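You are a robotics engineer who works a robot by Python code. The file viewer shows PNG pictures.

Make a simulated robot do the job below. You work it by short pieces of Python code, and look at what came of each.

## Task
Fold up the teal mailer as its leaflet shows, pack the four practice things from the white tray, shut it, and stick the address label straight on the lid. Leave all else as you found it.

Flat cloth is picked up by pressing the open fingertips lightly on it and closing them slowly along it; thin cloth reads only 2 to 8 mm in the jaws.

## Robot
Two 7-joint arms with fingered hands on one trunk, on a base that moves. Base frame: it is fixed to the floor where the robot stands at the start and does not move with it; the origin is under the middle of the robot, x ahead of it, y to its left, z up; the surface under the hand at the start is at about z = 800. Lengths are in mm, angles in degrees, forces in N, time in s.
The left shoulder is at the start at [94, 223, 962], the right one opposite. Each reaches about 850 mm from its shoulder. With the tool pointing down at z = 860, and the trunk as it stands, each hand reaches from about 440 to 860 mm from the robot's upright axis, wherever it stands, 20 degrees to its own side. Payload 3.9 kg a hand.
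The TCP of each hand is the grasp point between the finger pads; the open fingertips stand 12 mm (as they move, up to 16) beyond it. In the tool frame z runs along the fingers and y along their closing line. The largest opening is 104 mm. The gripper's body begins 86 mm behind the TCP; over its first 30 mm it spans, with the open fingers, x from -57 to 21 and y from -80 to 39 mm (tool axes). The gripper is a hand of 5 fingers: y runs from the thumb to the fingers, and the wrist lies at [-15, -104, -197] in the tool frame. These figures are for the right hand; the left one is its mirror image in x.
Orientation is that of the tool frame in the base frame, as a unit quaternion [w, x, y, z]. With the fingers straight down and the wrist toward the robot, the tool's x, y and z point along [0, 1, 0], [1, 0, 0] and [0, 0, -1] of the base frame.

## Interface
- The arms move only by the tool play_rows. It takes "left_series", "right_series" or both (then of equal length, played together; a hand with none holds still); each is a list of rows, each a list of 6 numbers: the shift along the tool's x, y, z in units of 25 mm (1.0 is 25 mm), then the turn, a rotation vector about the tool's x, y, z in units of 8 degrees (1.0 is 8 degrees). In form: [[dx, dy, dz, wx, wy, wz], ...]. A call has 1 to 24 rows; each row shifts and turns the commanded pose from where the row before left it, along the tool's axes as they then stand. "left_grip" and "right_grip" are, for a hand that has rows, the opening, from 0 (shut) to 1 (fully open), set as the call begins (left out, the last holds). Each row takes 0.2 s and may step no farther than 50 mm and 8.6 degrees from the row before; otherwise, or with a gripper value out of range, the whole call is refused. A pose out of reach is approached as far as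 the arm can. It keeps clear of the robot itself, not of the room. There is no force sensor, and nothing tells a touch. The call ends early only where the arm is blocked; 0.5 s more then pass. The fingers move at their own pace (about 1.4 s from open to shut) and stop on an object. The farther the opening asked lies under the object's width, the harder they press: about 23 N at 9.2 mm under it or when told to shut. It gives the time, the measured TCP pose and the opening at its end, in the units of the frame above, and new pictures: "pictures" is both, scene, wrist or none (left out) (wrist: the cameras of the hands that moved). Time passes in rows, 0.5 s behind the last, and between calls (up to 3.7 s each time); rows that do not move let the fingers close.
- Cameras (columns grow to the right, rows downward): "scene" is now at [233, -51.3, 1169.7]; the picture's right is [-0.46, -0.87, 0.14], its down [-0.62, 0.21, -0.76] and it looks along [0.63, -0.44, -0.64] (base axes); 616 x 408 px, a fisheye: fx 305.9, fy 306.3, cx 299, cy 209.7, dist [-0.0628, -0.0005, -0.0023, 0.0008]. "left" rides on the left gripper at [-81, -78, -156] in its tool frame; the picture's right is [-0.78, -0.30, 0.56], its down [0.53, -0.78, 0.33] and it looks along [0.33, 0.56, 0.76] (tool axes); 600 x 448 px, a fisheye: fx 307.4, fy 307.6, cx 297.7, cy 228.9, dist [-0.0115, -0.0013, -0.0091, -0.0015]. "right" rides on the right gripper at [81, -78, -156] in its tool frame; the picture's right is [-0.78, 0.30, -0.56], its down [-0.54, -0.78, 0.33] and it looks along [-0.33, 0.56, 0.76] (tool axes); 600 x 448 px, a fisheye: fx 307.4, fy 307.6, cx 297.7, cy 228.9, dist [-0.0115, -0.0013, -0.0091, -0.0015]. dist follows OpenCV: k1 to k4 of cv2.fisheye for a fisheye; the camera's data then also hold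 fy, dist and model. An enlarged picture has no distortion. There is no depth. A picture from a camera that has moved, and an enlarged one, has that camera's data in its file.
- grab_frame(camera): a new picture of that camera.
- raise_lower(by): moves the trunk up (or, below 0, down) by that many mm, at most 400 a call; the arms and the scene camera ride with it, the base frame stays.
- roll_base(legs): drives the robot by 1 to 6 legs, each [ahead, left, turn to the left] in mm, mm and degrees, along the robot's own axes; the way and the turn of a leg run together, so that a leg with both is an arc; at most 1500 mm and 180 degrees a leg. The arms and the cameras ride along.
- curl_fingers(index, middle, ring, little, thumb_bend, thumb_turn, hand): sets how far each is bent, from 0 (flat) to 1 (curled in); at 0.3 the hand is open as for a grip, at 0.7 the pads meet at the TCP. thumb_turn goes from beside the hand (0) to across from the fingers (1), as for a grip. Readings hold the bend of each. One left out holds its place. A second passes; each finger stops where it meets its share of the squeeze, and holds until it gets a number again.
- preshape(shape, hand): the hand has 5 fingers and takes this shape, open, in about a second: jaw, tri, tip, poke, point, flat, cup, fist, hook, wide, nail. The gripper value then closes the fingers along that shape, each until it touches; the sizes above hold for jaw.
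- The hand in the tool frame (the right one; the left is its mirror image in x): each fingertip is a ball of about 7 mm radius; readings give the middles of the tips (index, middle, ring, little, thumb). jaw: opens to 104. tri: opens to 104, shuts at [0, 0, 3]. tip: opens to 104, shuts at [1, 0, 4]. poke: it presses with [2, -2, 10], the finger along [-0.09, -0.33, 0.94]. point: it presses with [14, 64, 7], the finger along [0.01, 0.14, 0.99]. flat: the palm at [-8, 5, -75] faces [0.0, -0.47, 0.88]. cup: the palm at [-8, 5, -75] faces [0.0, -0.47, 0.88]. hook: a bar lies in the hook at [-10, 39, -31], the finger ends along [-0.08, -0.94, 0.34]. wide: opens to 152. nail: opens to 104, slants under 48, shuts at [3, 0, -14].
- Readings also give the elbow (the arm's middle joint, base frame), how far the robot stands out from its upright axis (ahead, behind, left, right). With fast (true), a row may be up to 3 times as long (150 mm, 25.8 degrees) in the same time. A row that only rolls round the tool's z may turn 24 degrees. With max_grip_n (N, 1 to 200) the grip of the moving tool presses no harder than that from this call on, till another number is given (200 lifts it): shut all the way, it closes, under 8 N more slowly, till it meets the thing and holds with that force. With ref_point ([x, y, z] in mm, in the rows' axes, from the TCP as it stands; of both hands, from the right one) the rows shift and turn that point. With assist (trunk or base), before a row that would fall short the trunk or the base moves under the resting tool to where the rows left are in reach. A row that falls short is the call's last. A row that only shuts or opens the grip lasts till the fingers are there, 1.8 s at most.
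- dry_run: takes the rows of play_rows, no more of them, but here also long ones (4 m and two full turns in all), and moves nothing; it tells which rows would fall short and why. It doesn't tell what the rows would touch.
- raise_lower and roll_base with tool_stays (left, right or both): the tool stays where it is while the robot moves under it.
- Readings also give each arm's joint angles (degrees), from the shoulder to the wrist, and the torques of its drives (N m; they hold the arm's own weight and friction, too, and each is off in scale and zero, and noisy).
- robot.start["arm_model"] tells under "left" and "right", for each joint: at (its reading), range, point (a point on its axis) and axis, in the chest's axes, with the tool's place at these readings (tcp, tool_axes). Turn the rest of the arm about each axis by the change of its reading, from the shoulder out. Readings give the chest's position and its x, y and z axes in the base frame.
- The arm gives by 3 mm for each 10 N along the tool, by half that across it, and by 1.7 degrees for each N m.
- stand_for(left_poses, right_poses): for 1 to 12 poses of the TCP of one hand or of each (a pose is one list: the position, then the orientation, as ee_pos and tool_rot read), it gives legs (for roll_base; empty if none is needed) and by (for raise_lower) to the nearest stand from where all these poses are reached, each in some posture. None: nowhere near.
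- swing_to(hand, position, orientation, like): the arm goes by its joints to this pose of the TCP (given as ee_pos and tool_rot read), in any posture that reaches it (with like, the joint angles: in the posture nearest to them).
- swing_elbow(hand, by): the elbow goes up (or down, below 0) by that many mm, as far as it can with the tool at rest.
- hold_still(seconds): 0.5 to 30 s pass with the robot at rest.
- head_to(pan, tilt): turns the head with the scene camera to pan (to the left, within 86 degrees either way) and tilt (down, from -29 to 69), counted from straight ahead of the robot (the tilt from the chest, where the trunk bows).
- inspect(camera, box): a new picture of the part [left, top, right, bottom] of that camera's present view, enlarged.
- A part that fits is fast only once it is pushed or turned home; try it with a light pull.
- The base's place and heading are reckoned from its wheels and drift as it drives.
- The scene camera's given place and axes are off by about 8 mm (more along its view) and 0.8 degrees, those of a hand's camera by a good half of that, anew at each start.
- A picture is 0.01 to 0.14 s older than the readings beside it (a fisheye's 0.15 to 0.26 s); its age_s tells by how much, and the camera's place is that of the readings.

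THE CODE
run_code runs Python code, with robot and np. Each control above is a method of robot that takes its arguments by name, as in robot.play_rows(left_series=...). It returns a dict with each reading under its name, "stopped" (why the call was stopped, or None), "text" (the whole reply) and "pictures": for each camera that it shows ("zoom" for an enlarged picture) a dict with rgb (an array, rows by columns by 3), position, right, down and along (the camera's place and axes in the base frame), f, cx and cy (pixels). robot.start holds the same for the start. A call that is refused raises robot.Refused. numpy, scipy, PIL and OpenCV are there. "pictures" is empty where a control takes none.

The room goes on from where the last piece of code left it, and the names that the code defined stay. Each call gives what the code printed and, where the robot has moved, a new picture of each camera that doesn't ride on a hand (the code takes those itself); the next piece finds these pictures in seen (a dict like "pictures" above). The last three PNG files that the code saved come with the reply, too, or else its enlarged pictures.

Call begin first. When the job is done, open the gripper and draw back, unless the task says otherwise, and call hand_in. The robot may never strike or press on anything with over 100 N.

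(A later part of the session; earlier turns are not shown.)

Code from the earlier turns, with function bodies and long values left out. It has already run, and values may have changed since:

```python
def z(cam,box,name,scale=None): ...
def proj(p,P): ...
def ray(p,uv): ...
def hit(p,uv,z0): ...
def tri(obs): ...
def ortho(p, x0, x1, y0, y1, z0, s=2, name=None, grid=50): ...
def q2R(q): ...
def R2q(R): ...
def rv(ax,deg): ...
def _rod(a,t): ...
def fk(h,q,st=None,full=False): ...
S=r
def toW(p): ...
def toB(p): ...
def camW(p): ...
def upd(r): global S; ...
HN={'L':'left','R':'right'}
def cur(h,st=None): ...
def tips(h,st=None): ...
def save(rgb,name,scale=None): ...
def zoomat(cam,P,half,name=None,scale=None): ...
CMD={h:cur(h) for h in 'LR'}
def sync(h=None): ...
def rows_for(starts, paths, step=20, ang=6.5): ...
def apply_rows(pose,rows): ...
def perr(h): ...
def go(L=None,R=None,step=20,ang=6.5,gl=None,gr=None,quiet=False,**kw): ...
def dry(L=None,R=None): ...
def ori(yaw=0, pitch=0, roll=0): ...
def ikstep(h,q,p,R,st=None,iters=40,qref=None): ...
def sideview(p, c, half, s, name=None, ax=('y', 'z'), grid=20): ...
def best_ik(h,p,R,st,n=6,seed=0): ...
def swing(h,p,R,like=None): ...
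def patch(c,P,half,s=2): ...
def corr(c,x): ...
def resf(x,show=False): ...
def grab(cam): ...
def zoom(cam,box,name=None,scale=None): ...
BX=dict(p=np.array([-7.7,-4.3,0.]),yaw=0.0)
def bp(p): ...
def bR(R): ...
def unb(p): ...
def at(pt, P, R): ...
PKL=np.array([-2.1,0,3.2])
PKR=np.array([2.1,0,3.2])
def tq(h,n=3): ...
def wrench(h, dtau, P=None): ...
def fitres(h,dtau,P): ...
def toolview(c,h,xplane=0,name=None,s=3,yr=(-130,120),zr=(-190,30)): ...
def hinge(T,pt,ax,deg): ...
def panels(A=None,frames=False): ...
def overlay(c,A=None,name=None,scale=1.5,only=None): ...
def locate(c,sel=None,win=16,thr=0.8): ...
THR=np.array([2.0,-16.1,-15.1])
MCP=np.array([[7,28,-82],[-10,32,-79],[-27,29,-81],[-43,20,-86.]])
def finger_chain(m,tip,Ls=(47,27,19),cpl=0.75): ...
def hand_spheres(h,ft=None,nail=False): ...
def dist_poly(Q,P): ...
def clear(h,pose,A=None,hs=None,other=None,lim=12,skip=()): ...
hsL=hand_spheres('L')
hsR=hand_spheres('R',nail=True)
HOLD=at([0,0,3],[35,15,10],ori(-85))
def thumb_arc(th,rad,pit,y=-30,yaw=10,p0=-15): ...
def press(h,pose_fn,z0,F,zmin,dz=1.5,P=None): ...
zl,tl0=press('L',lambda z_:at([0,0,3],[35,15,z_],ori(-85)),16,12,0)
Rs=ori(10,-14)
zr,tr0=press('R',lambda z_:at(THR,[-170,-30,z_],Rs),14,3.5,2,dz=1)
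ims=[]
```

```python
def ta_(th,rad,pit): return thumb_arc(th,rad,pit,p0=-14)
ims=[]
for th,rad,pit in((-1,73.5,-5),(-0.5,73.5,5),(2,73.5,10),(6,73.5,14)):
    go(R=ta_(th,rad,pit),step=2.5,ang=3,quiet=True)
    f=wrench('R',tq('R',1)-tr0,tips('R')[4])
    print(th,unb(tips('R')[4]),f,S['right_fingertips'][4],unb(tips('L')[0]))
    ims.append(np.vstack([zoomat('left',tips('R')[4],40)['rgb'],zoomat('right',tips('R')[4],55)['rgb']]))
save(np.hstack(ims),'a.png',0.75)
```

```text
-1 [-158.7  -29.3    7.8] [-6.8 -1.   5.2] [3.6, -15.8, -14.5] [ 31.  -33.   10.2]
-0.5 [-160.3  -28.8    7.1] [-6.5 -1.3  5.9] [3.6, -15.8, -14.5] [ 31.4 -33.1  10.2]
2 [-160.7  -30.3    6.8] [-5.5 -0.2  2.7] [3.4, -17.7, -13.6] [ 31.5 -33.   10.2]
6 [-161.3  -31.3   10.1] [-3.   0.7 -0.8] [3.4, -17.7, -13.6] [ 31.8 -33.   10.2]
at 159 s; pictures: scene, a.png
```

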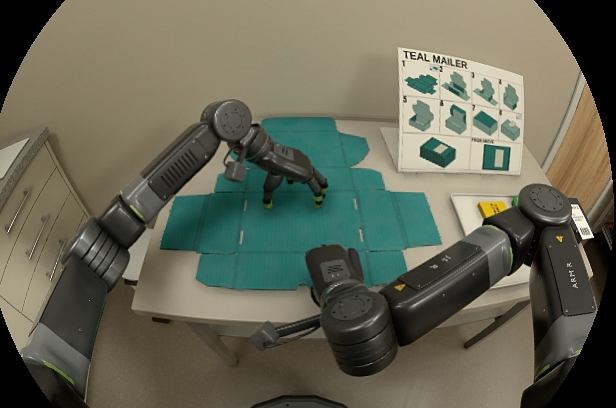

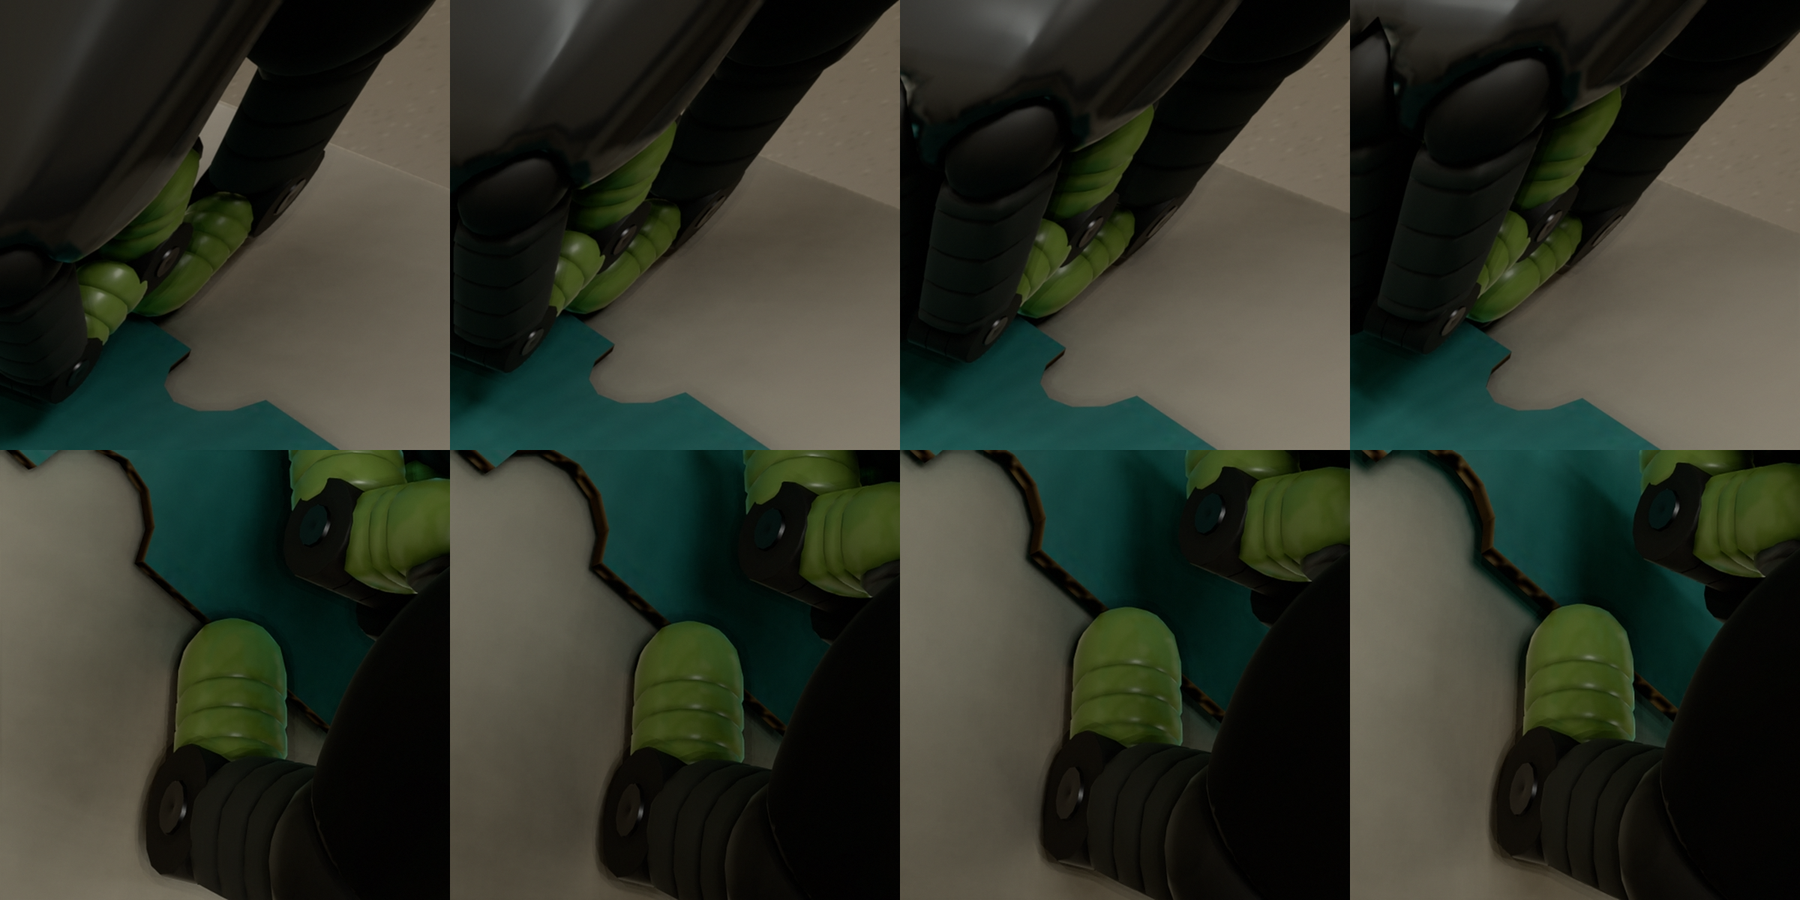

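```python
ims=[]
for th,rad,pit in((8,72,16),(13,71.5,20),(20,71,24),(30,70.5,28)):
    go(R=ta_(th,rad,pit),step=3,ang=3,quiet=True)
    f=wrench('R',tq('R',1)-tr0,tips('R')[4])
    print(th,unb(tips('R')[4]),f,S['right_fingertips'][4],unb(tips('L')[0]))
    ims.append(zoomat('right',tips('R')[4],90)['rgb'])
save(np.hstack(ims),'a.png',0.75)
```

```text
8 [-159.6  -31.3   12.6] [-4.3  0.3 -0.8] [3.4, -17.7, -13.6] [ 32.  -32.2  11.6]
13 [-154.7  -30.7   21.8] [0.7 0.6 0.2] [2.2, -17.6, -14.4] [ 32.2 -32.2  11.6]
20 [-152.5  -31.5   27.2] [ 1.1  0.9 -0.6] [2.2, -17.6, -14.4] [ 32.2 -32.2  11.6]
30 [-146.8  -30.8   38.1] [ 2.2  1.8 -1.7] [2.2, -17.6, -14.4] [ 32.1 -32.1  11.6]
at 165 s; pictures: scene, a.png
```

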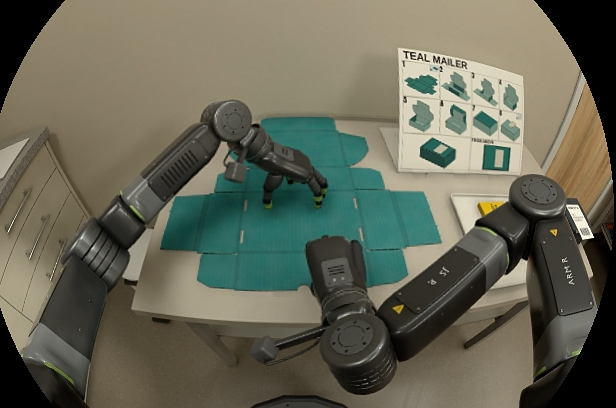

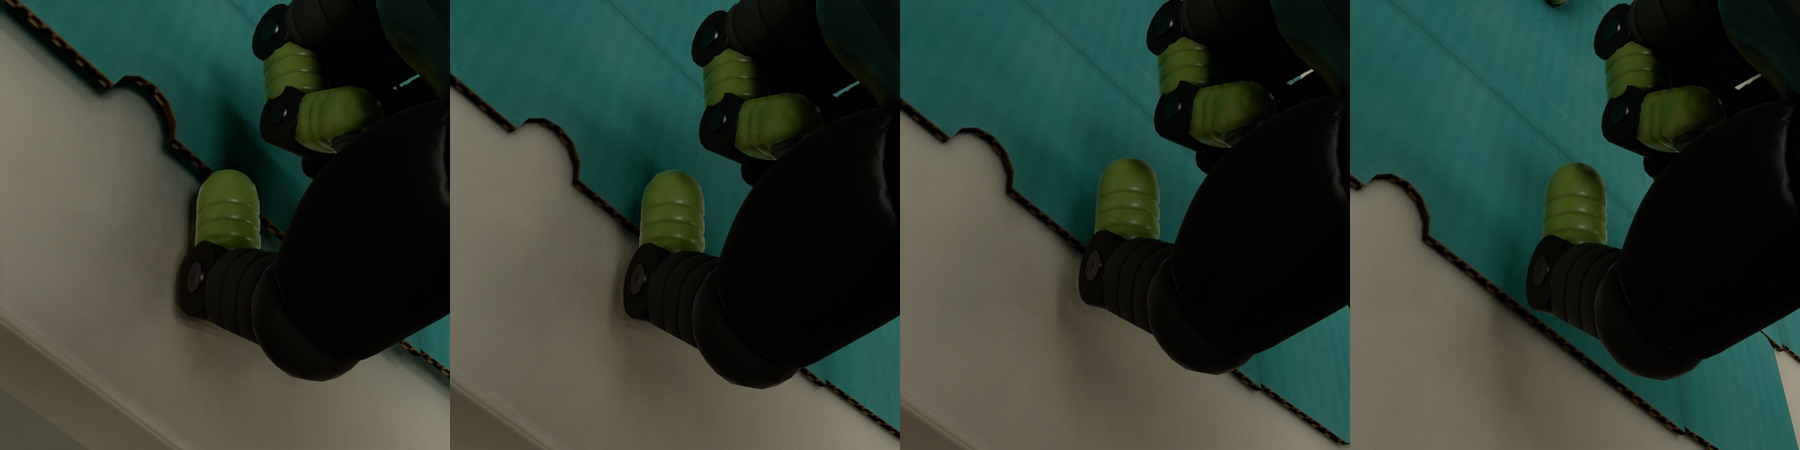

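```python
go(R=[at(THR,[-150,-60,120],ori(30,10)),(bp([-110,-150,230]),rv([0,1,0],25)@ori(90,0,0))])
upd(robot.preshape(shape='tip',hand='right'))
ims=[]
for tb in (0.45,0.6,0.7):
    upd(robot.curl_fingers(index=1.0,middle=1.0,ring=1.0,little=1.0,thumb_bend=tb,hand='right')); upd(robot.hold_still(seconds=0.8)); print(S['right_fingertips'],S['right_bend'])
    c=zoomat('scene',CMD['R'][0]+CMD['R'][1]@[0,-20,-60],100); ims.append(toolview(c,'R',0,yr=(-90,70),zr=(-150,30)))
save(np.hstack(ims),'a.png')
```

```text
R at [-111.9 -155.   230.5] err [-0.6  0.5  0.5] [-0.   0.2  0.1] q [109.  45. -82.  85. 139. -93. -32.] gap 28.1
[[4.7, -9.4, -5.9], [-10.1, -7.5, -57.7], [-25.5, -9.9, -62.3], [-36.0, -9.0, -67.0], [2.8, -40.5, 3.7]] [0.77, 1.0, 1.0, 1.0, 0.51, 0.98]
[[4.6, -16.9, -28.6], [-10.1, -7.5, -57.7], [-25.5, -9.9, -62.3], [-36.0, -9.0, -67.0], [4.5, -22.7, 2.6]] [0.86, 1.0, 1.0, 1.0, 0.46, 1.0]
[[4.4, -11.7, -37.1], [-10.1, -7.5, -57.7], [-25.5, -9.9, -62.3], [-36.0, -9.0, -67.0], [5.1, -15.6, 3.1]] [0.89, 1.0, 1.0, 1.0, 0.4, 1.0]
at 177 s; pictures: scene, a.png
```

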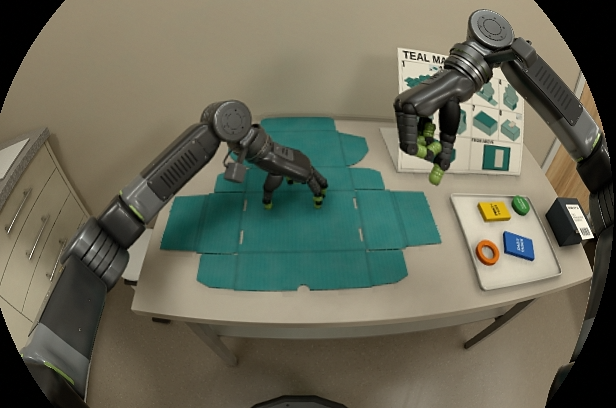

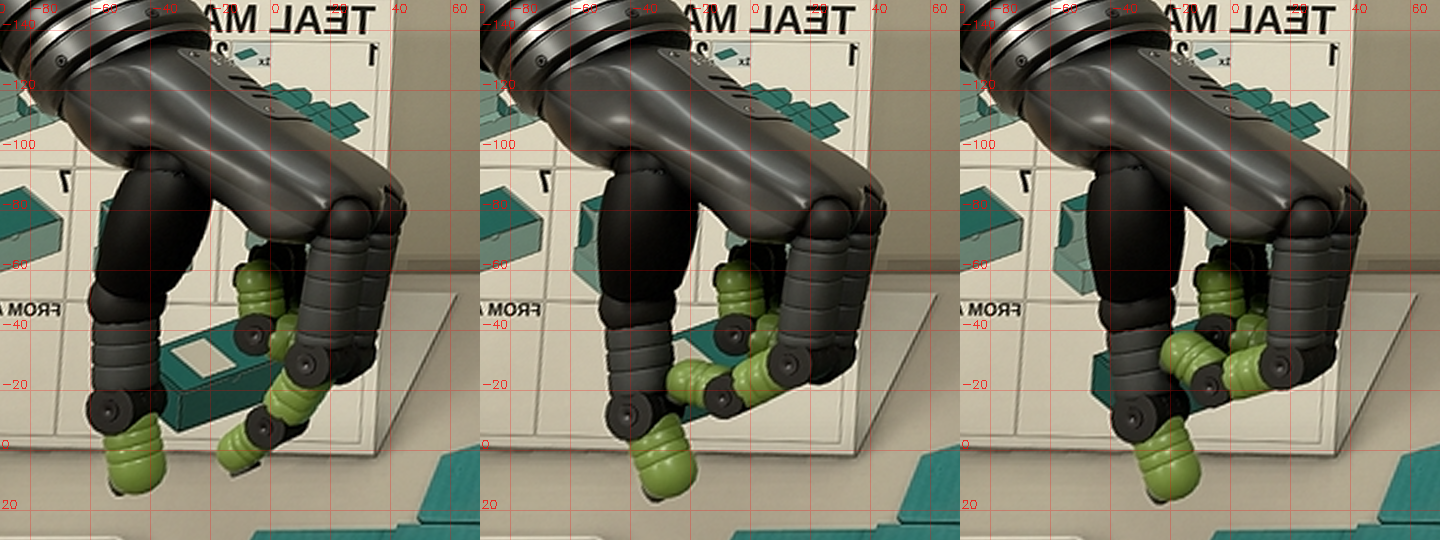

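```python
upd(robot.curl_fingers(index=1.0,thumb_bend=0.3,hand='right')); upd(robot.hold_still(seconds=1.5))
upd(robot.curl_fingers(thumb_bend=0.55,hand='right')); upd(robot.hold_still(seconds=1.0)); print(S['right_fingertips'],S['right_bend'])
TP=np.array(S['right_fingertips'][4])
Rs=ori(10,-18)
print(clear('R',at(TP,[-165,-30,8],Rs)))
go(R=[at(TP,[-170,-60,120],ori(30,0)),at(TP,[-170,-30,30],Rs)])
zr,tr0=press('R',lambda z_:at(TP,[-170,-30,z_],Rs),15,2,2,dz=1)
for x in (-164,-161,-159,-157,-155,-153,-151):
    go(R=at(TP,[x,-30,zr],Rs),step=2.5,quiet=True)
    f=wrench('R',tq('R',2)-tr0,tips('R')[4])
    print(x,unb(tips('R')[4]),f,S['right_fingertips'][4],unb(tips('L')[0]))
    if f[0]<-6: break
xr=x
save(np.hstack([zoomat('left',tips('R')[4],40)['rgb'],zoomat('right',tips('R')[4],55)['rgb']]),'a.png')
```

```text
[[5.8, -6.4, -57.3], [-10.1, -7.5, -57.7], [-25.5, -9.9, -62.3], [-36.0, -9.0, -67.0], [3.5, -28.8, 3.5]] [1.0, 1.0, 1.0, 1.0, 0.43, 1.0]
[(0, 'thumb3', 'table'), (3, 'thumb3', 'F')]
R at [-144.8  -35.7   24.3] err [-0.5 -1.2 -0.1] [ 0.  -0.2  0.2] q [ 112.   26. -108.  121.   74.  -72.   87.] gap 48.9
R pressed at 2 F [-0.   0.2 -0. ] tips [[-132.6, -21.2, 54.4], [-130.7, -37.0, 55.1], [-181.2, -20.5, 9.7]]
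-164 [-169.   -20.2    8.6] [-0.5  0.8  0.8] [13.9, -32.8, -0.5] [ 31.7 -32.9  10.9]
-161 [-167.1  -20.6    8.4] [-0.7  0.   1.8] [13.2, -33.3, -1.4] [ 31.7 -33.3  10.9]
-159 [-164.6  -21.1    8.9] [-1.1 -0.3  1.8] [13.3, -34.0, -0.9] [ 31.8 -33.1  10.9]
-157 [-163.3  -21.8    9.2] [-1.  -0.2  1.2] [13.3, -34.0, -0.9] [ 31.7 -33.2  11. ]
-155 [-161.8  -21.     8.5] [-1.   0.4  1.2] [13.3, -34.0, -0.9] [ 31.9 -33.2  10.8]
-153 [-160.6  -21.     8.1] [-1.  -0.   1.3] [13.3, -34.0, -0.9] [ 31.7 -33.4  10.9]
-151 [-157.5  -21.7    9.4] [-1.2 -0.1  1.3] [13.3, -34.0, -0.9] [ 32.  -33.2  10.4]
at 208 s; pictures: scene, a.png
```

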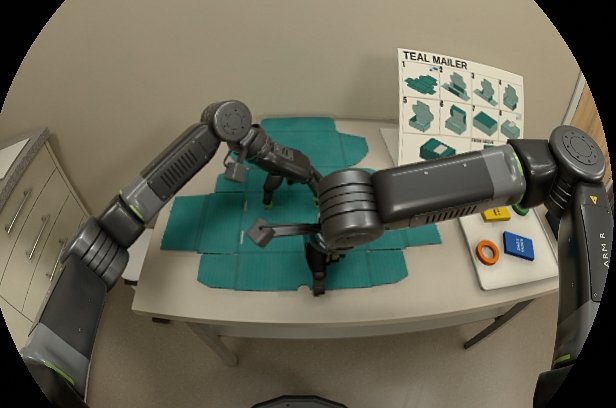

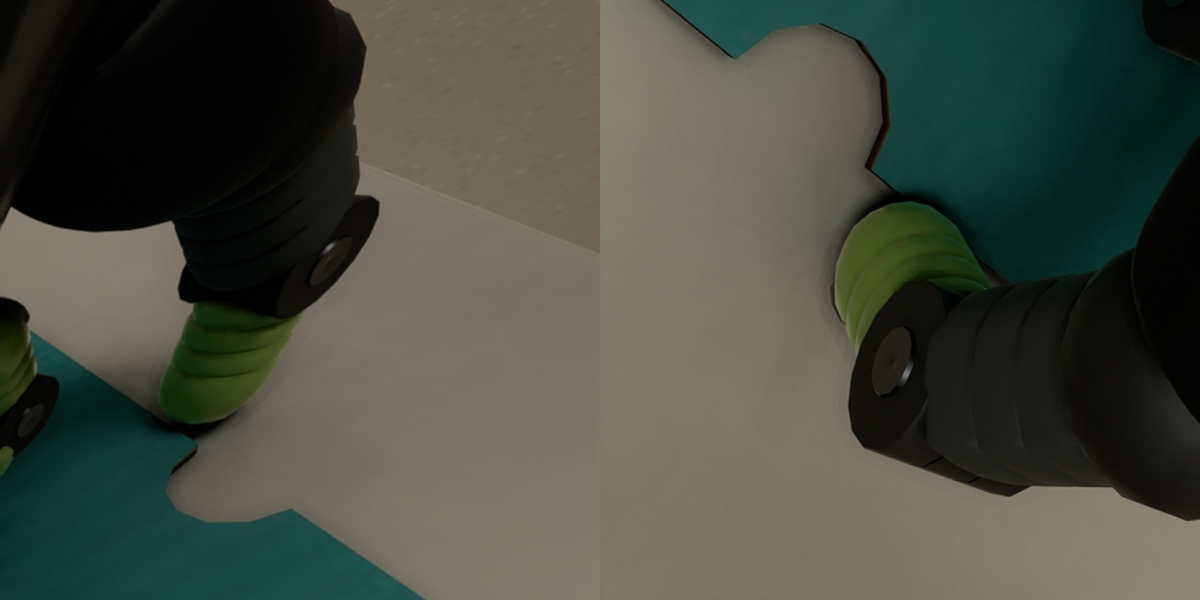

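```python
go(R=[at(TP,[-165,-30,12],Rs),at(TP,[-170,-35,40],Rs)])
upd(robot.preshape(shape='tip',hand='right')); go(R=[CMD['R']]*4,gr=0.6)
upd(robot.curl_fingers(index=1.0,hand='right')); upd(robot.hold_still(seconds=3)); print(S['right_fingertips'],S['right_bend'])
TP=np.array(S['right_fingertips'][4])
Rs=ori(10,-14)
print(clear('R',at(TP,[-165,-30,8],Rs)))
zr,tr0=press('R',lambda z_:at(TP,[-170,-35,z_],Rs),15,2,5,dz=1)
for x in (-164,-161,-159,-157,-155,-153,-151):
    go(R=at(TP,[x,-35,zr],Rs),step=2.5,quiet=True)
    f=wrench('R',tq('R',2)-tr0,tips('R')[4])
    print(x,unb(tips('R')[4]),f,S['right_fingertips'][4],unb(tips('L')[0]))
    if f[0]<-6: break
xr=x
save(np.hstack([zoomat('left',tips('R')[4],40)['rgb'],zoomat('right',tips('R')[4],55)['rgb']]),'a.png')
```

```text
R at [-145.8  -39.9   35.1] err [-1.6 -0.4  0.7] [-0.1  0.   0.2] q [ 112.   27. -107.  121.   75.  -72.   86.] gap 48.1
R at [-145.6  -39.5   34.8] err [-1.5 -0.   0.4] [-0.1  0.   0.2] q [ 112.   27. -107.  121.   76.  -72.   86.] gap 62.9
[[3.2, -14.4, -45.2], [-9.3, -3.0, -47.0], [-24.4, -7.6, -54.6], [-36.8, -9.1, -62.3], [0.0, -39.2, 2.7]] [0.93, 0.93, 0.95, 0.96, 0.41, 1.0]
[(0, 'thumb3', 'table'), (3, 'thumb3', 'F')]
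R pressed at 6 F [1.8 1.  2.4] tips [[-124.1, -22.0, 57.6], [-122.7, -36.2, 46.2], [-170.9, -35.6, 6.9]]
-164 [-167.9  -35.3    7.2] [-0.2  0.2  1.8] [0.1, -41.7, 2.8] [ 31.6 -33.4  11. ]
-161 [-165.8  -35.7    7.4] [-1.   0.3  3.1] [0.1, -41.7, 2.8] [ 31.9 -33.2  11.1]
-159 [-162.9  -35.2    5.9] [-0.3  0.1  2.2] [0.1, -41.7, 2.8] [ 32.4 -33.3   9.7]
-157 [-162.6  -36.     8.2] [-0.8 -0.4  2.5] [0.1, -41.7, 2.8] [ 32.3 -33.2   9.3]
-155 [-158.4  -36.3    6.5] [-0.4 -0.1  1.3] [-0.8, -41.0, 3.4] [ 32.1 -33.3   9.8]
-153 [-157.1  -34.6    8.1] [-0.3 -0.2  2.2] [0.4, -42.0, 2.7] [ 32.5 -33.2   9.8]
-151 [-155.6  -34.     7.8] [-0.9 -0.5  2.3] [0.4, -42.0, 2.7] [ 32.2 -33.2   9.8]
at 235 s; pictures: scene, a.png
```

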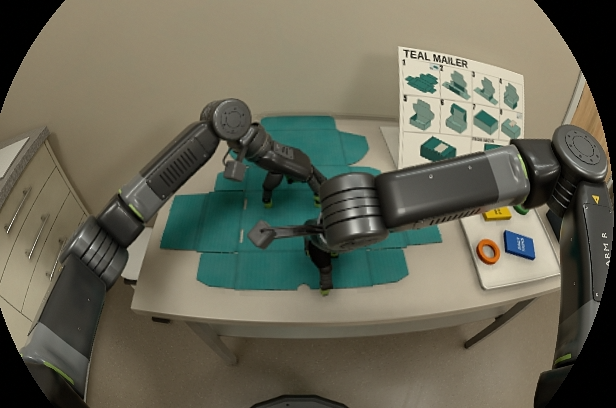

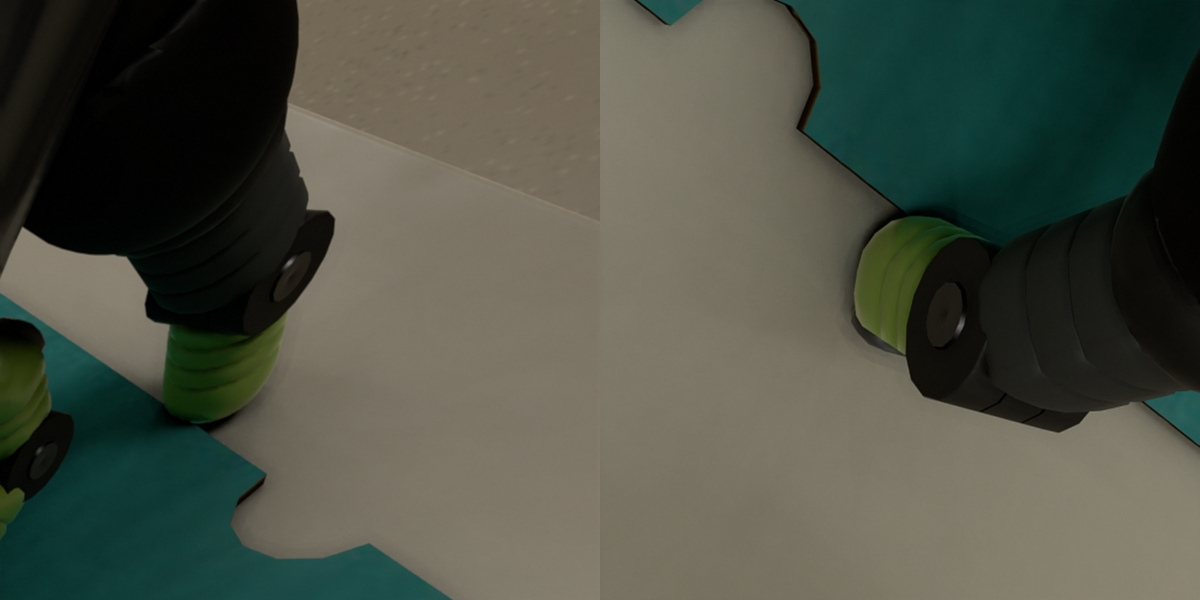

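```python
c=zoom('scene',[150,110,450,310]); oldBX=dict(BX); locate(c); newBX=dict(BX); BX.update(oldBX)
for x in (-149,-147,-145):
    go(R=at(TP,[x,-35,zr],Rs),step=2.5,quiet=True)
    f=wrench('R',tq('R',2)-tr0,tips('R')[4])
    print(x,unb(tips('R')[4]),f,S['right_fingertips'][4],unb(tips('L')[0]),wrench('L',np.array(S['left_joint torques'])-tl0))
    if f[0]<-5: break
xr=x
c=zoom('scene',[150,110,450,310]); locate(c); BX.update(oldBX)
save(np.hstack([zoomat('left',tips('R')[4],40)['rgb'],zoomat('right',tips('R')[4],55)['rgb']]),'a.png')
```

```text
box [-0.3 -4.7  1.4] n 14 res 0.22
-149 [-155.7  -34.4    5.8] [-1.5 -0.1  1.1] [0.1, -43.4, 3.3] [ 32.1 -33.    9.7] [ 1.8 -0.7 12.4]
-147 [-153.   -35.8    7.6] [-2.2 -0.1  0.9] [-0.4, -43.7, 3.2] [ 32.4 -33.1   9.5] [ 2.4 -0.8 12. ]
-145 [-152.3  -36.2    6.5] [-2.5  0.1  1.3] [0.1, -44.3, 3.4] [ 32.1 -33.3   9.4] [ 2.1 -1.1 12. ]
box [-0.2 -4.8  1.3] n 12 res 0.15
at 240 s; pictures: scene, a.png
```

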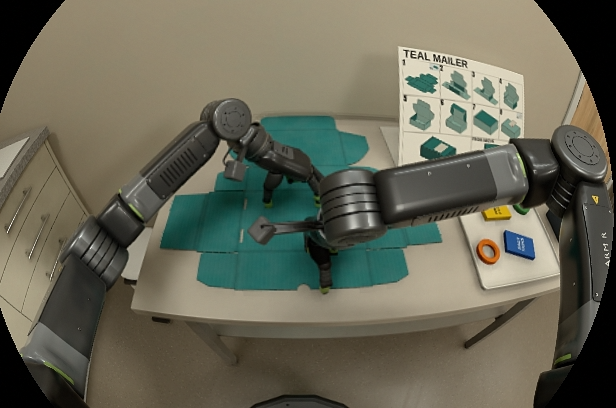

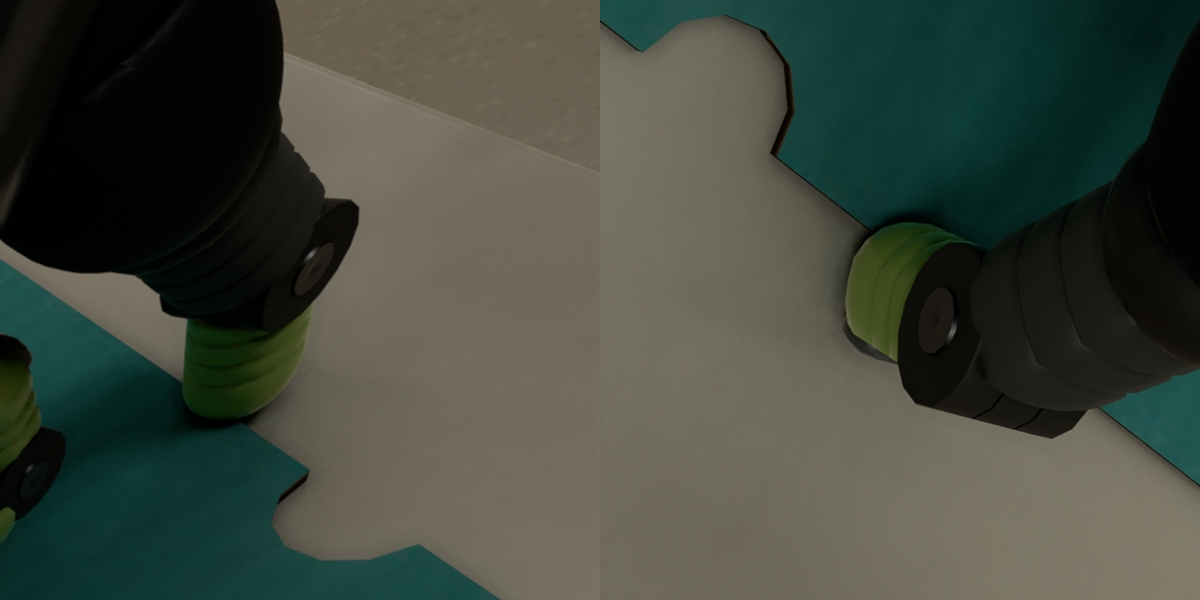

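```python
go(R=[at(TP,[-150,-35,20],Rs),at(TP,[-165,-80,120],ori(30,0)),(bp([-100,-220,180]),ori(50,0))])
go(L=at([0,0,3],[35,15,zl+2.5],ori(-85)),quiet=True); print(wrench('L',tq('L',2)-tl0))
p,R=CMD['L']
go(L=(p+[-88,0,0],R),step=6)
print(S['left_fingertips'])
go(L=[(CMD['L'][0]+[0,0,30],R),(np.array([-60,200,170]),ori(-70,0))])
BX['p']=BX['p']+[-80,0,0]
c=zoom('scene',[150,130,450,350]); locate(c); overlay(c,name='a.png',scale=1.6)
```

```text
R at [-100.7 -224.2  180.7] err [-0.4  1.1  0.7] [ 0.1 -0.   0.1] q [123.  70. -98. 118. 106. -63.  -1.] gap 54.5
[ 1.3 -0.1  8.1]
L at [-52.3  12.1  13.8] err [4.2 0.7 4.3] [-0.6 -0.6  0.1] q [ 67.  26. -58.  96.  79. -74. -27.] gap 82.8
[[-9.4, 48.4, 3.9], [10.0, 49.0, 2.7], [24.3, -7.7, -56.0], [36.2, -8.1, -62.5], [0.8, -50.5, 2.6]]
L at [-59.  202.8 169.9] err [ 1.   2.8 -0.1] [-0.2 -0.1 -0.3] q [ 76.  50. -40. 103.  97. -90. -22.] gap 82.5
box [-83.3  -6.4   1.3] n 2 res 0.0
at 253 s; pictures: scene, a.png
```

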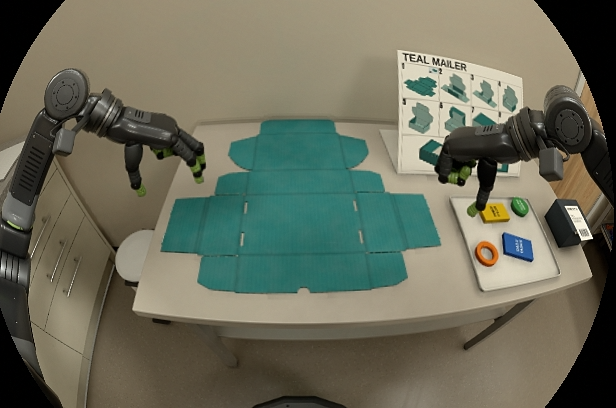

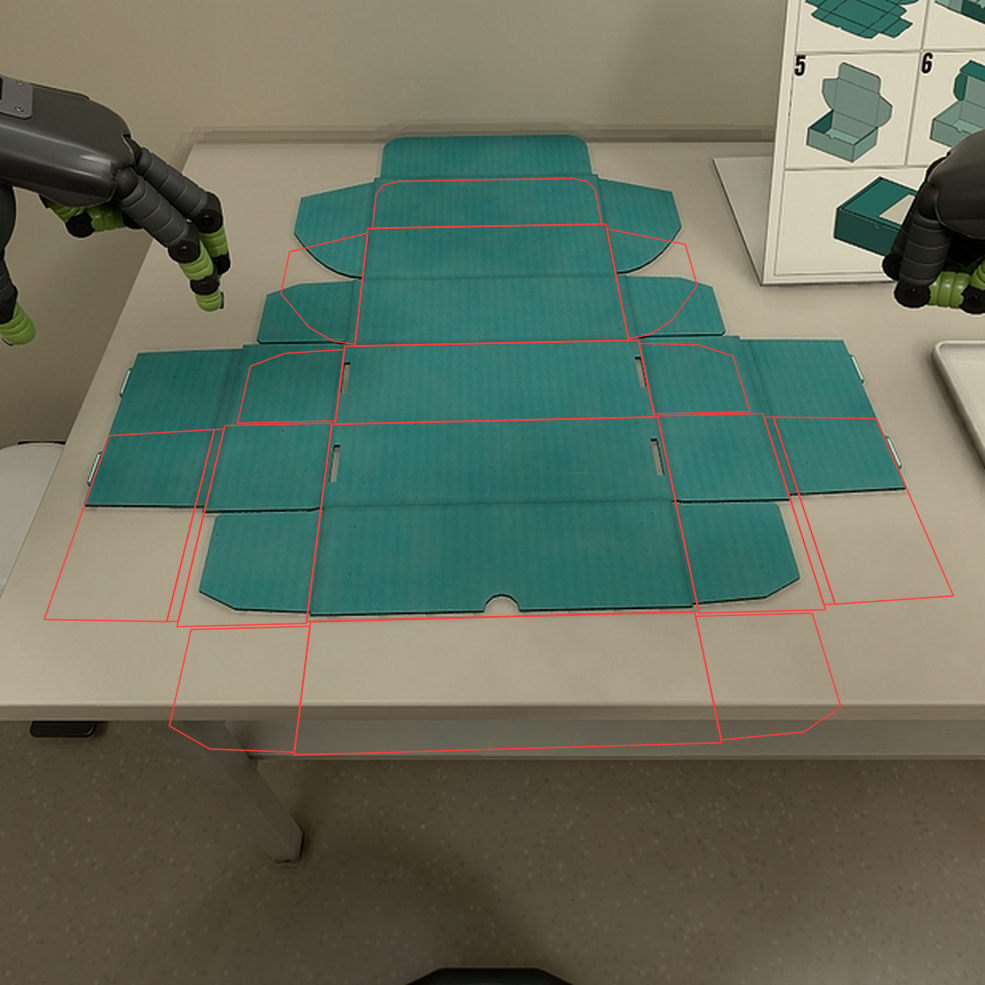

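```python
BX['p']=np.array([-2.,-4.5,0]); locate(c)
upd(robot.preshape(shape='poke',hand='left')); upd(robot.preshape(shape='poke',hand='right'))
RL=ori(-15,10); RR=ori(5,10)
print(dry(L=at(PKL,[88,235,8],RL),R=at(PKR,[88,-225,8],RR)))
go(L=at(PKL,[88,235,60],RL),R=at(PKR,[88,-225,60],RR))
print(S['left_fingertips'][0],S['right_fingertips'][0])
zl,tl0=press('L',lambda z_:at(PKL,[88,235,z_],RL),14,1.5,2,dz=1)
zr,tr0=press('R',lambda z_:at(PKR,[88,-225,z_],RR),14,1.5,2,dz=1)
```

```text
box [-2.5 -5.   1.3] n 21 res 0.04
every row is in reach
left fingertips at the last pose, as now bent (base frame): [[933.0, 228.0, 809.0], [929.0, 244.0, 858.0], [935.0, 260.0, 865.0], [940.0, 271.0, 872.0], [922.0, 231.0, 852.0]]
right fingertips at the last pose, as now bent (base frame): [[772.0, -203.0, 809.0], [757.0, -211.0, 852.0], [749.0, -225.0, 860.0], [743.0, -238.0, 864.0], [768.0, -190.0, 847.0]]
L at [ 83.  234.7  64.7] err [2.8 0.6 1.5] [-0.  -0.4 -0.1] q [ 64.  47. -47.  98.  49. -66.  26.] gap 0.0
R at [  89.7 -229.1   64.4] err [-0.5  1.   1.2] [-0.3  0.2  0.3] q [ 108.   50. -108.   98.   54.  -47.   60.] gap 0.1
[-1.1, 0.3, 2.2] [2.2, -0.3, 2.8]
L pressed at 5 F [-0.3  0.3  1.6] tips [[88.4, 235.8, 7.7], [81.8, 249.3, 54.8], [78.6, 234.7, 49.4]]
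R pressed at 6 F [-1.1 -0.5  2.4] tips [[85.3, -224.1, 7.2], [74.3, -236.2, 56.1], [74.7, -220.6, 49.7]]
at 276 s; pictures: scene
```

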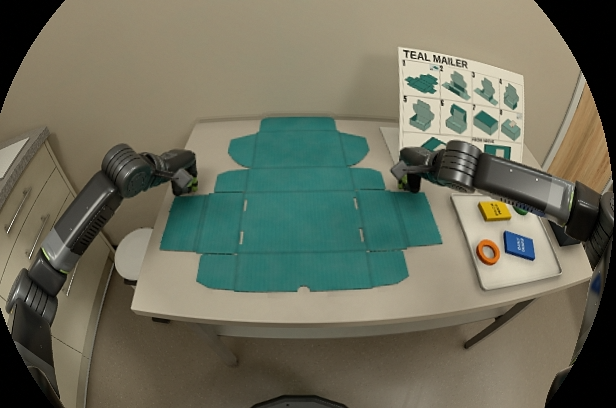

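```python
def shift(h,d): return (CMD[h][0]+np.asarray(d,float),CMD[h][1])
dl=-9-tips('L')[0][0]; dr=-9-tips('R')[0][0]
go(L=shift('L',[dl*0.4,0,0]),R=shift('R',[dr*0.4,0,0]),step=5)
c=zoom('scene',[150,130,450,350]); BX['p']=BX['p']+[-28,0,0]; locate(c); overlay(c,name='a.png',scale=1.6)
```

```text
L at [ 44.8 235.8  10.7] err [2.  1.7 2.5] [-0.1 -0.3 -0.1] q [ 56.  52. -48. 106.  43. -61.  32.] gap 0.0
R at [  50.4 -228.8   10.2] err [-1.1  1.3  1. ] [-0.2  0.1  0.2] q [ 102.   54. -108.  106.   42.  -47.   69.] gap 0.1
box [-29.4  -3.8   0.5] n 20 res 0.14
at 278 s; pictures: scene, a.png
```

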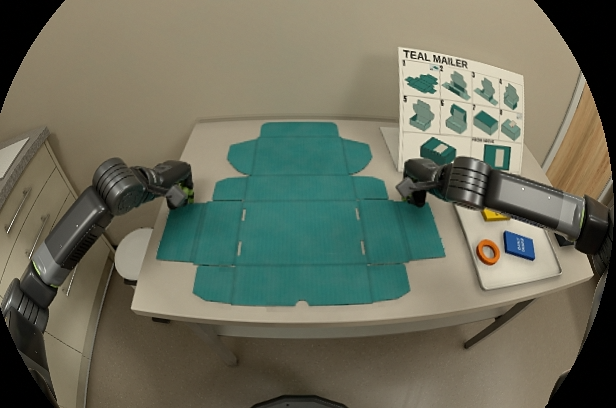

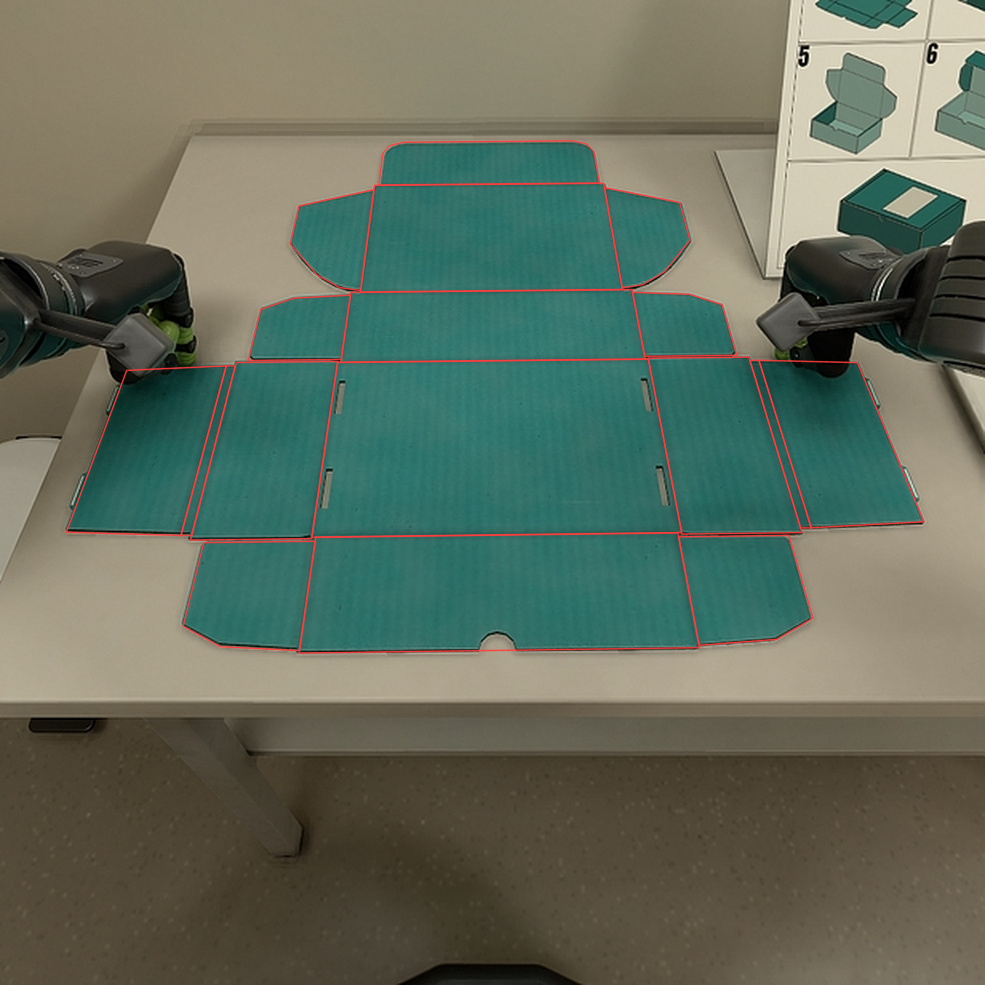

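```python
go(L=shift('L',[-57,0,0]),R=shift('R',[-58,0,0]),step=5)
go(L=[shift('L',[4,0,10]),shift('L',[4,0,130])],R=[shift('R',[4,0,10]),shift('R',[4,0,130])])
BX['p']=BX['p']+[-57,0,0]
c=zoom('scene',[140,130,460,370]); locate(c)
upd(robot.roll_base(legs=[[-50,0,0]])); sync()
c=zoom('scene',[150,130,450,350]); locate(c); overlay(c,name='a.png',scale=1.6)
ortho(c,-260,0,-150,150,0,3,'b.png',grid=20)
```

```text
L at [-11.6 236.5   9.8] err [2.6 2.4 1.6] [-0.1 -0.3 -0.1] q [ 50.  58. -46. 118.  41. -62.  39.] gap 0.0
R at [  -7.4 -230.3    9.6] err [-0.8 -0.2  0.4] [-0.4  0.1  0.2] q [ 102.   61. -109.  119.   36.  -53.   75.] gap 0.1
L at [ -8.8 236.5 138.7] err [1.4 2.4 0.5] [-0.  -0.4 -0.1] q [ 66.  56. -40. 119.  56. -78.  35.] gap 0.0
R at [  -3.2 -230.2  137.6] err [-0.7 -0.1 -1.6] [-0.4  0.3  0.2] q [ 116.   62. -102.  119.   59.  -61.   61.] gap 0.1
box [-88.   -2.6  -0.1] n 21 res 0.18
box [-87.6  -2.6  -0.1] n 21 res 0.47
at 284 s; pictures: scene, a.png, b.png
```

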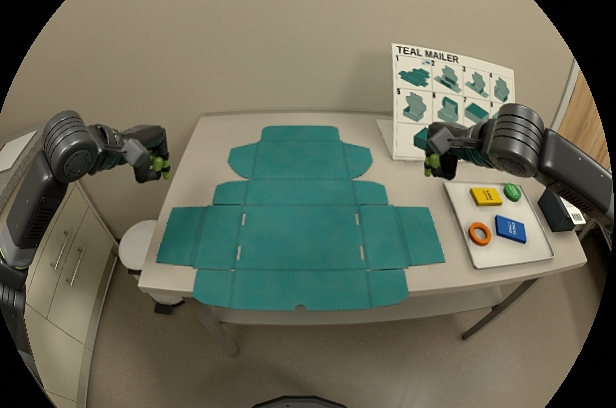

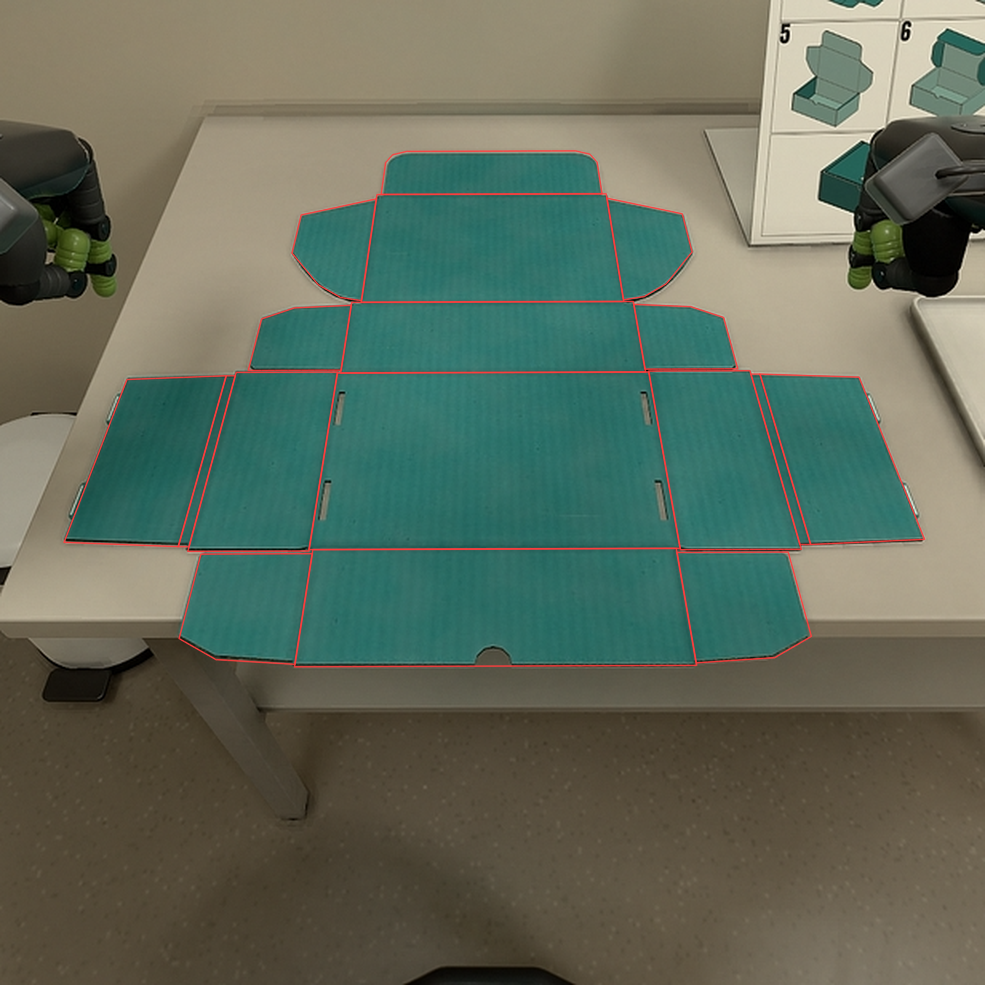

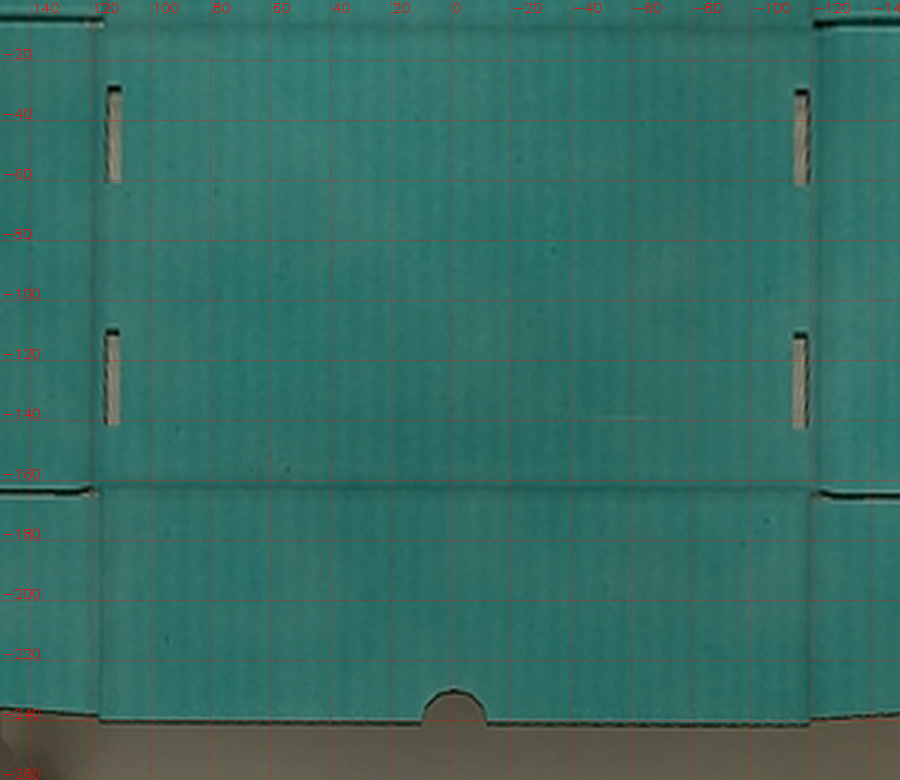

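```python
def hook_shape(h,g=0.15):
    upd(robot.preshape(shape='nail',hand=HN[h])); go(**{h:[CMD[h]]*7},**{'gl' if h=='L' else 'gr':g},quiet=True)
    upd(robot.curl_fingers(index=1.0,middle=1.0,ring=1.0,little=1.0,hand=HN[h])); upd(robot.hold_still(seconds=2.0))
    print(S[HN[h]+'_fingertips']); return np.array(S[HN[h]+'_fingertips'][4])
def tri_shape(h,g=0.8):
    upd(robot.preshape(shape='tri',hand=HN[h])); go(**{h:[CMD[h]]*4},**{'gl' if h=='L' else 'gr':g},quiet=True)
THR=hook_shape('R'); tri_shape('L')
hsR=hand_spheres('R',nail=True); hsL=hand_spheres('L')
def fw(th,rad,off=10,y=-35):
    t=np.radians(th); u=np.array([-np.cos(t),0,np.sin(t)]); n=np.array([-np.sin(t),0,-np.cos(t)])
    return np.array([-77,y,1.5])+rad*u+off*n
HOLD=at([0,0,3],[35,15,10],ori(-85))
plan=[(0,70,20),(15,69,20),(30,66,20),(45,64,22),(60,64,25),(75,64,28),(90,64,30),(105,64,35),(120,64,40),(135,64,42)]
for th,rad,pit in plan: print(th,clear('R',at(THR,fw(th,rad),ori(35,pit)),dict(F=th),hsR,(hsL,HOLD)))
path=[at(THR,[-178,-50,60],ori(35,20)),at(THR,[-178,-50,-15],ori(35,20)),at(THR,fw(0,70,16),ori(35,20))]+[at(THR,fw(th,rad),ori(35,pit)) for th,rad,pit in plan]
print(dry(R=path))
```

```text
[[5.3, -5.4, -57.9], [-8.9, -7.2, -58.1], [-24.4, -9.1, -61.9], [-36.5, -9.7, -66.7], [3.2, -16.3, -15.2]]
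0 [(-23, 'thumb3', 'table'), (0, 'thumb3', 'F'), (7, 'thumb2', 'F'), (8, 'index2', 'F'), (8, 'index3', 'F'), (8, 'middle2', 'F'), (8, 'middle3', 'F'), (10, 'middle1', 'F'), (10, 'ring2', 'F'), (10, 'ring3', 'F'), (11, 'ring1', 'F')]
15 [(-5, 'thumb3', 'table'), (0, 'thumb3', 'F'), (8, 'index2', 'F'), (8, 'index3', 'F'), (9, 'middle2', 'F'), (9, 'middle3', 'F'), (10, 'thumb2', 'F')]
30 [(1, 'thumb3', 'F'), (6, 'index2', 'F'), (6, 'index3', 'F'), (9, 'middle2', 'F'), (9, 'middle3', 'F'), (11, 'thumb2', 'F'), (12, 'thumb3', 'table')]
45 [(1, 'thumb3', 'F'), (3, 'index2', 'F'), (3, 'index3', 'F'), (6, 'middle2', 'F'), (6, 'middle3', 'F'), (11, 'ring2', 'F'), (11, 'ring3', 'F')]
60 [(1, 'thumb3', 'F'), (2, 'index2', 'F'), (2, 'index3', 'F'), (3, 'middle2', 'F'), (3, 'middle3', 'F'), (7, 'ring2', 'F'), (7, 'ring3', 'F')]
75 [(1, 'thumb3', 'F'), (2, 'middle2', 'F'), (2, 'middle3', 'F'), (5, 'index2', 'F'), (5, 'index3', 'F'), (5, 'ring2', 'F'), (5, 'ring3', 'F')]
90 [(1, 'thumb3', 'F'), (5, 'middle2', 'F'), (5, 'middle3', 'F'), (6, 'ring2', 'F'), (6, 'ring3', 'F'), (8, 'index2', 'F'), (9, 'index3', 'F')]
105 [(1, 'thumb3', 'F'), (9, 'ring2', 'F'), (9, 'ring3', 'F'), (10, 'middle2', 'F'), (10, 'middle3', 'F')]
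120 [(1, 'thumb3', 'F'), (8, 'thumb2', 'F')]
135 [(0, 'thumb3', 'F'), (2, 'thumb2', 'F')]
right hand would fall short: row 1, 2 (row 1: joint 4 at its end (1 is at the shoulder); short by 109.0 mm and 12.0 degrees; another posture of the arm reaches the last pose; with assist the robot looks for a place from which the rows are in reach)
right fingertips at the last pose, as now bent (base frame): [[619.0, 48.0, 893.0], [622.0, 35.0, 892.0], [621.0, 19.0, 894.0], [620.0, 6.0, 897.0], [641.0, 51.0, 854.0]]
at 295 s; pictures: scene
```

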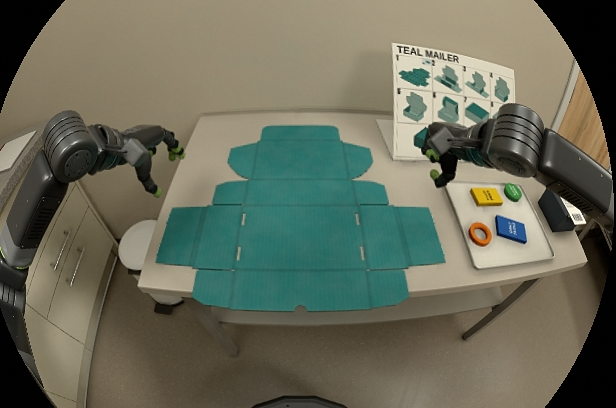

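```python
upd(robot.raise_lower(by=80)); sync(); print(toW(S['chest position']))
plan=[(0,70,22),(15,70,25),(30,69,28),(45,68,30),(60,68,32),(75,68,33),(90,68,33),(105,68,33),(120,68,33),(135,68,33)]
for th,rad,pit in plan: print(th,clear('R',at(THR,fw(th,rad),ori(35,pit)),dict(F=th),hsR,(hsL,HOLD))[:3])
path=[at(THR,[-100,-100,150],ori(45,10)),at(THR,[-176,-50,40],ori(35,20)),at(THR,[-176,-50,-15],ori(35,22)),at(THR,fw(0,70,16),ori(35,22))]+[at(THR,fw(th,rad),ori(35,pit)) for th,rad,pit in plan]
print(dry(R=path)); print(dry(L=HOLD))
```

```text
[-601.6    0.7  357.1]
0 [(-24, 'thumb3', 'table'), (0, 'thumb3', 'F'), (8, 'index2', 'F')]
15 [(-6, 'thumb3', 'table'), (1, 'thumb3', 'F'), (8, 'index2', 'F')]
30 [(0, 'thumb3', 'F'), (6, 'index2', 'F'), (6, 'index3', 'F')]
45 [(1, 'thumb3', 'F'), (5, 'index2', 'F'), (5, 'index3', 'F')]
60 [(0, 'thumb3', 'F'), (5, 'middle2', 'F'), (5, 'middle3', 'F')]
75 [(0, 'thumb3', 'F'), (6, 'middle2', 'F'), (6, 'middle3', 'F')]
90 [(1, 'thumb3', 'F'), (9, 'middle2', 'F'), (9, 'middle3', 'F')]
105 [(1, 'thumb3', 'F')]
120 [(1, 'thumb3', 'F'), (10, 'thumb2', 'F')]
135 [(0, 'thumb3', 'F'), (5, 'thumb2', 'F'), (25, 'middle1', 'OTHER palm')]
every row is in reach
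right fingertips at the last pose, as now bent (base frame): [[628.0, 48.0, 897.0], [631.0, 35.0, 897.0], [631.0, 19.0, 899.0], [630.0, 7.0, 903.0], [644.0, 50.0, 856.0]]
every row is in reach
left fingertips at the last pose, as now bent (base frame): [[705.0, 26.0, 809.0], [723.0, 22.0, 810.0], [753.0, 71.0, 869.0], [764.0, 68.0, 876.0], [742.0, 118.0, 810.0]]
at 296 s; pictures: scene
```

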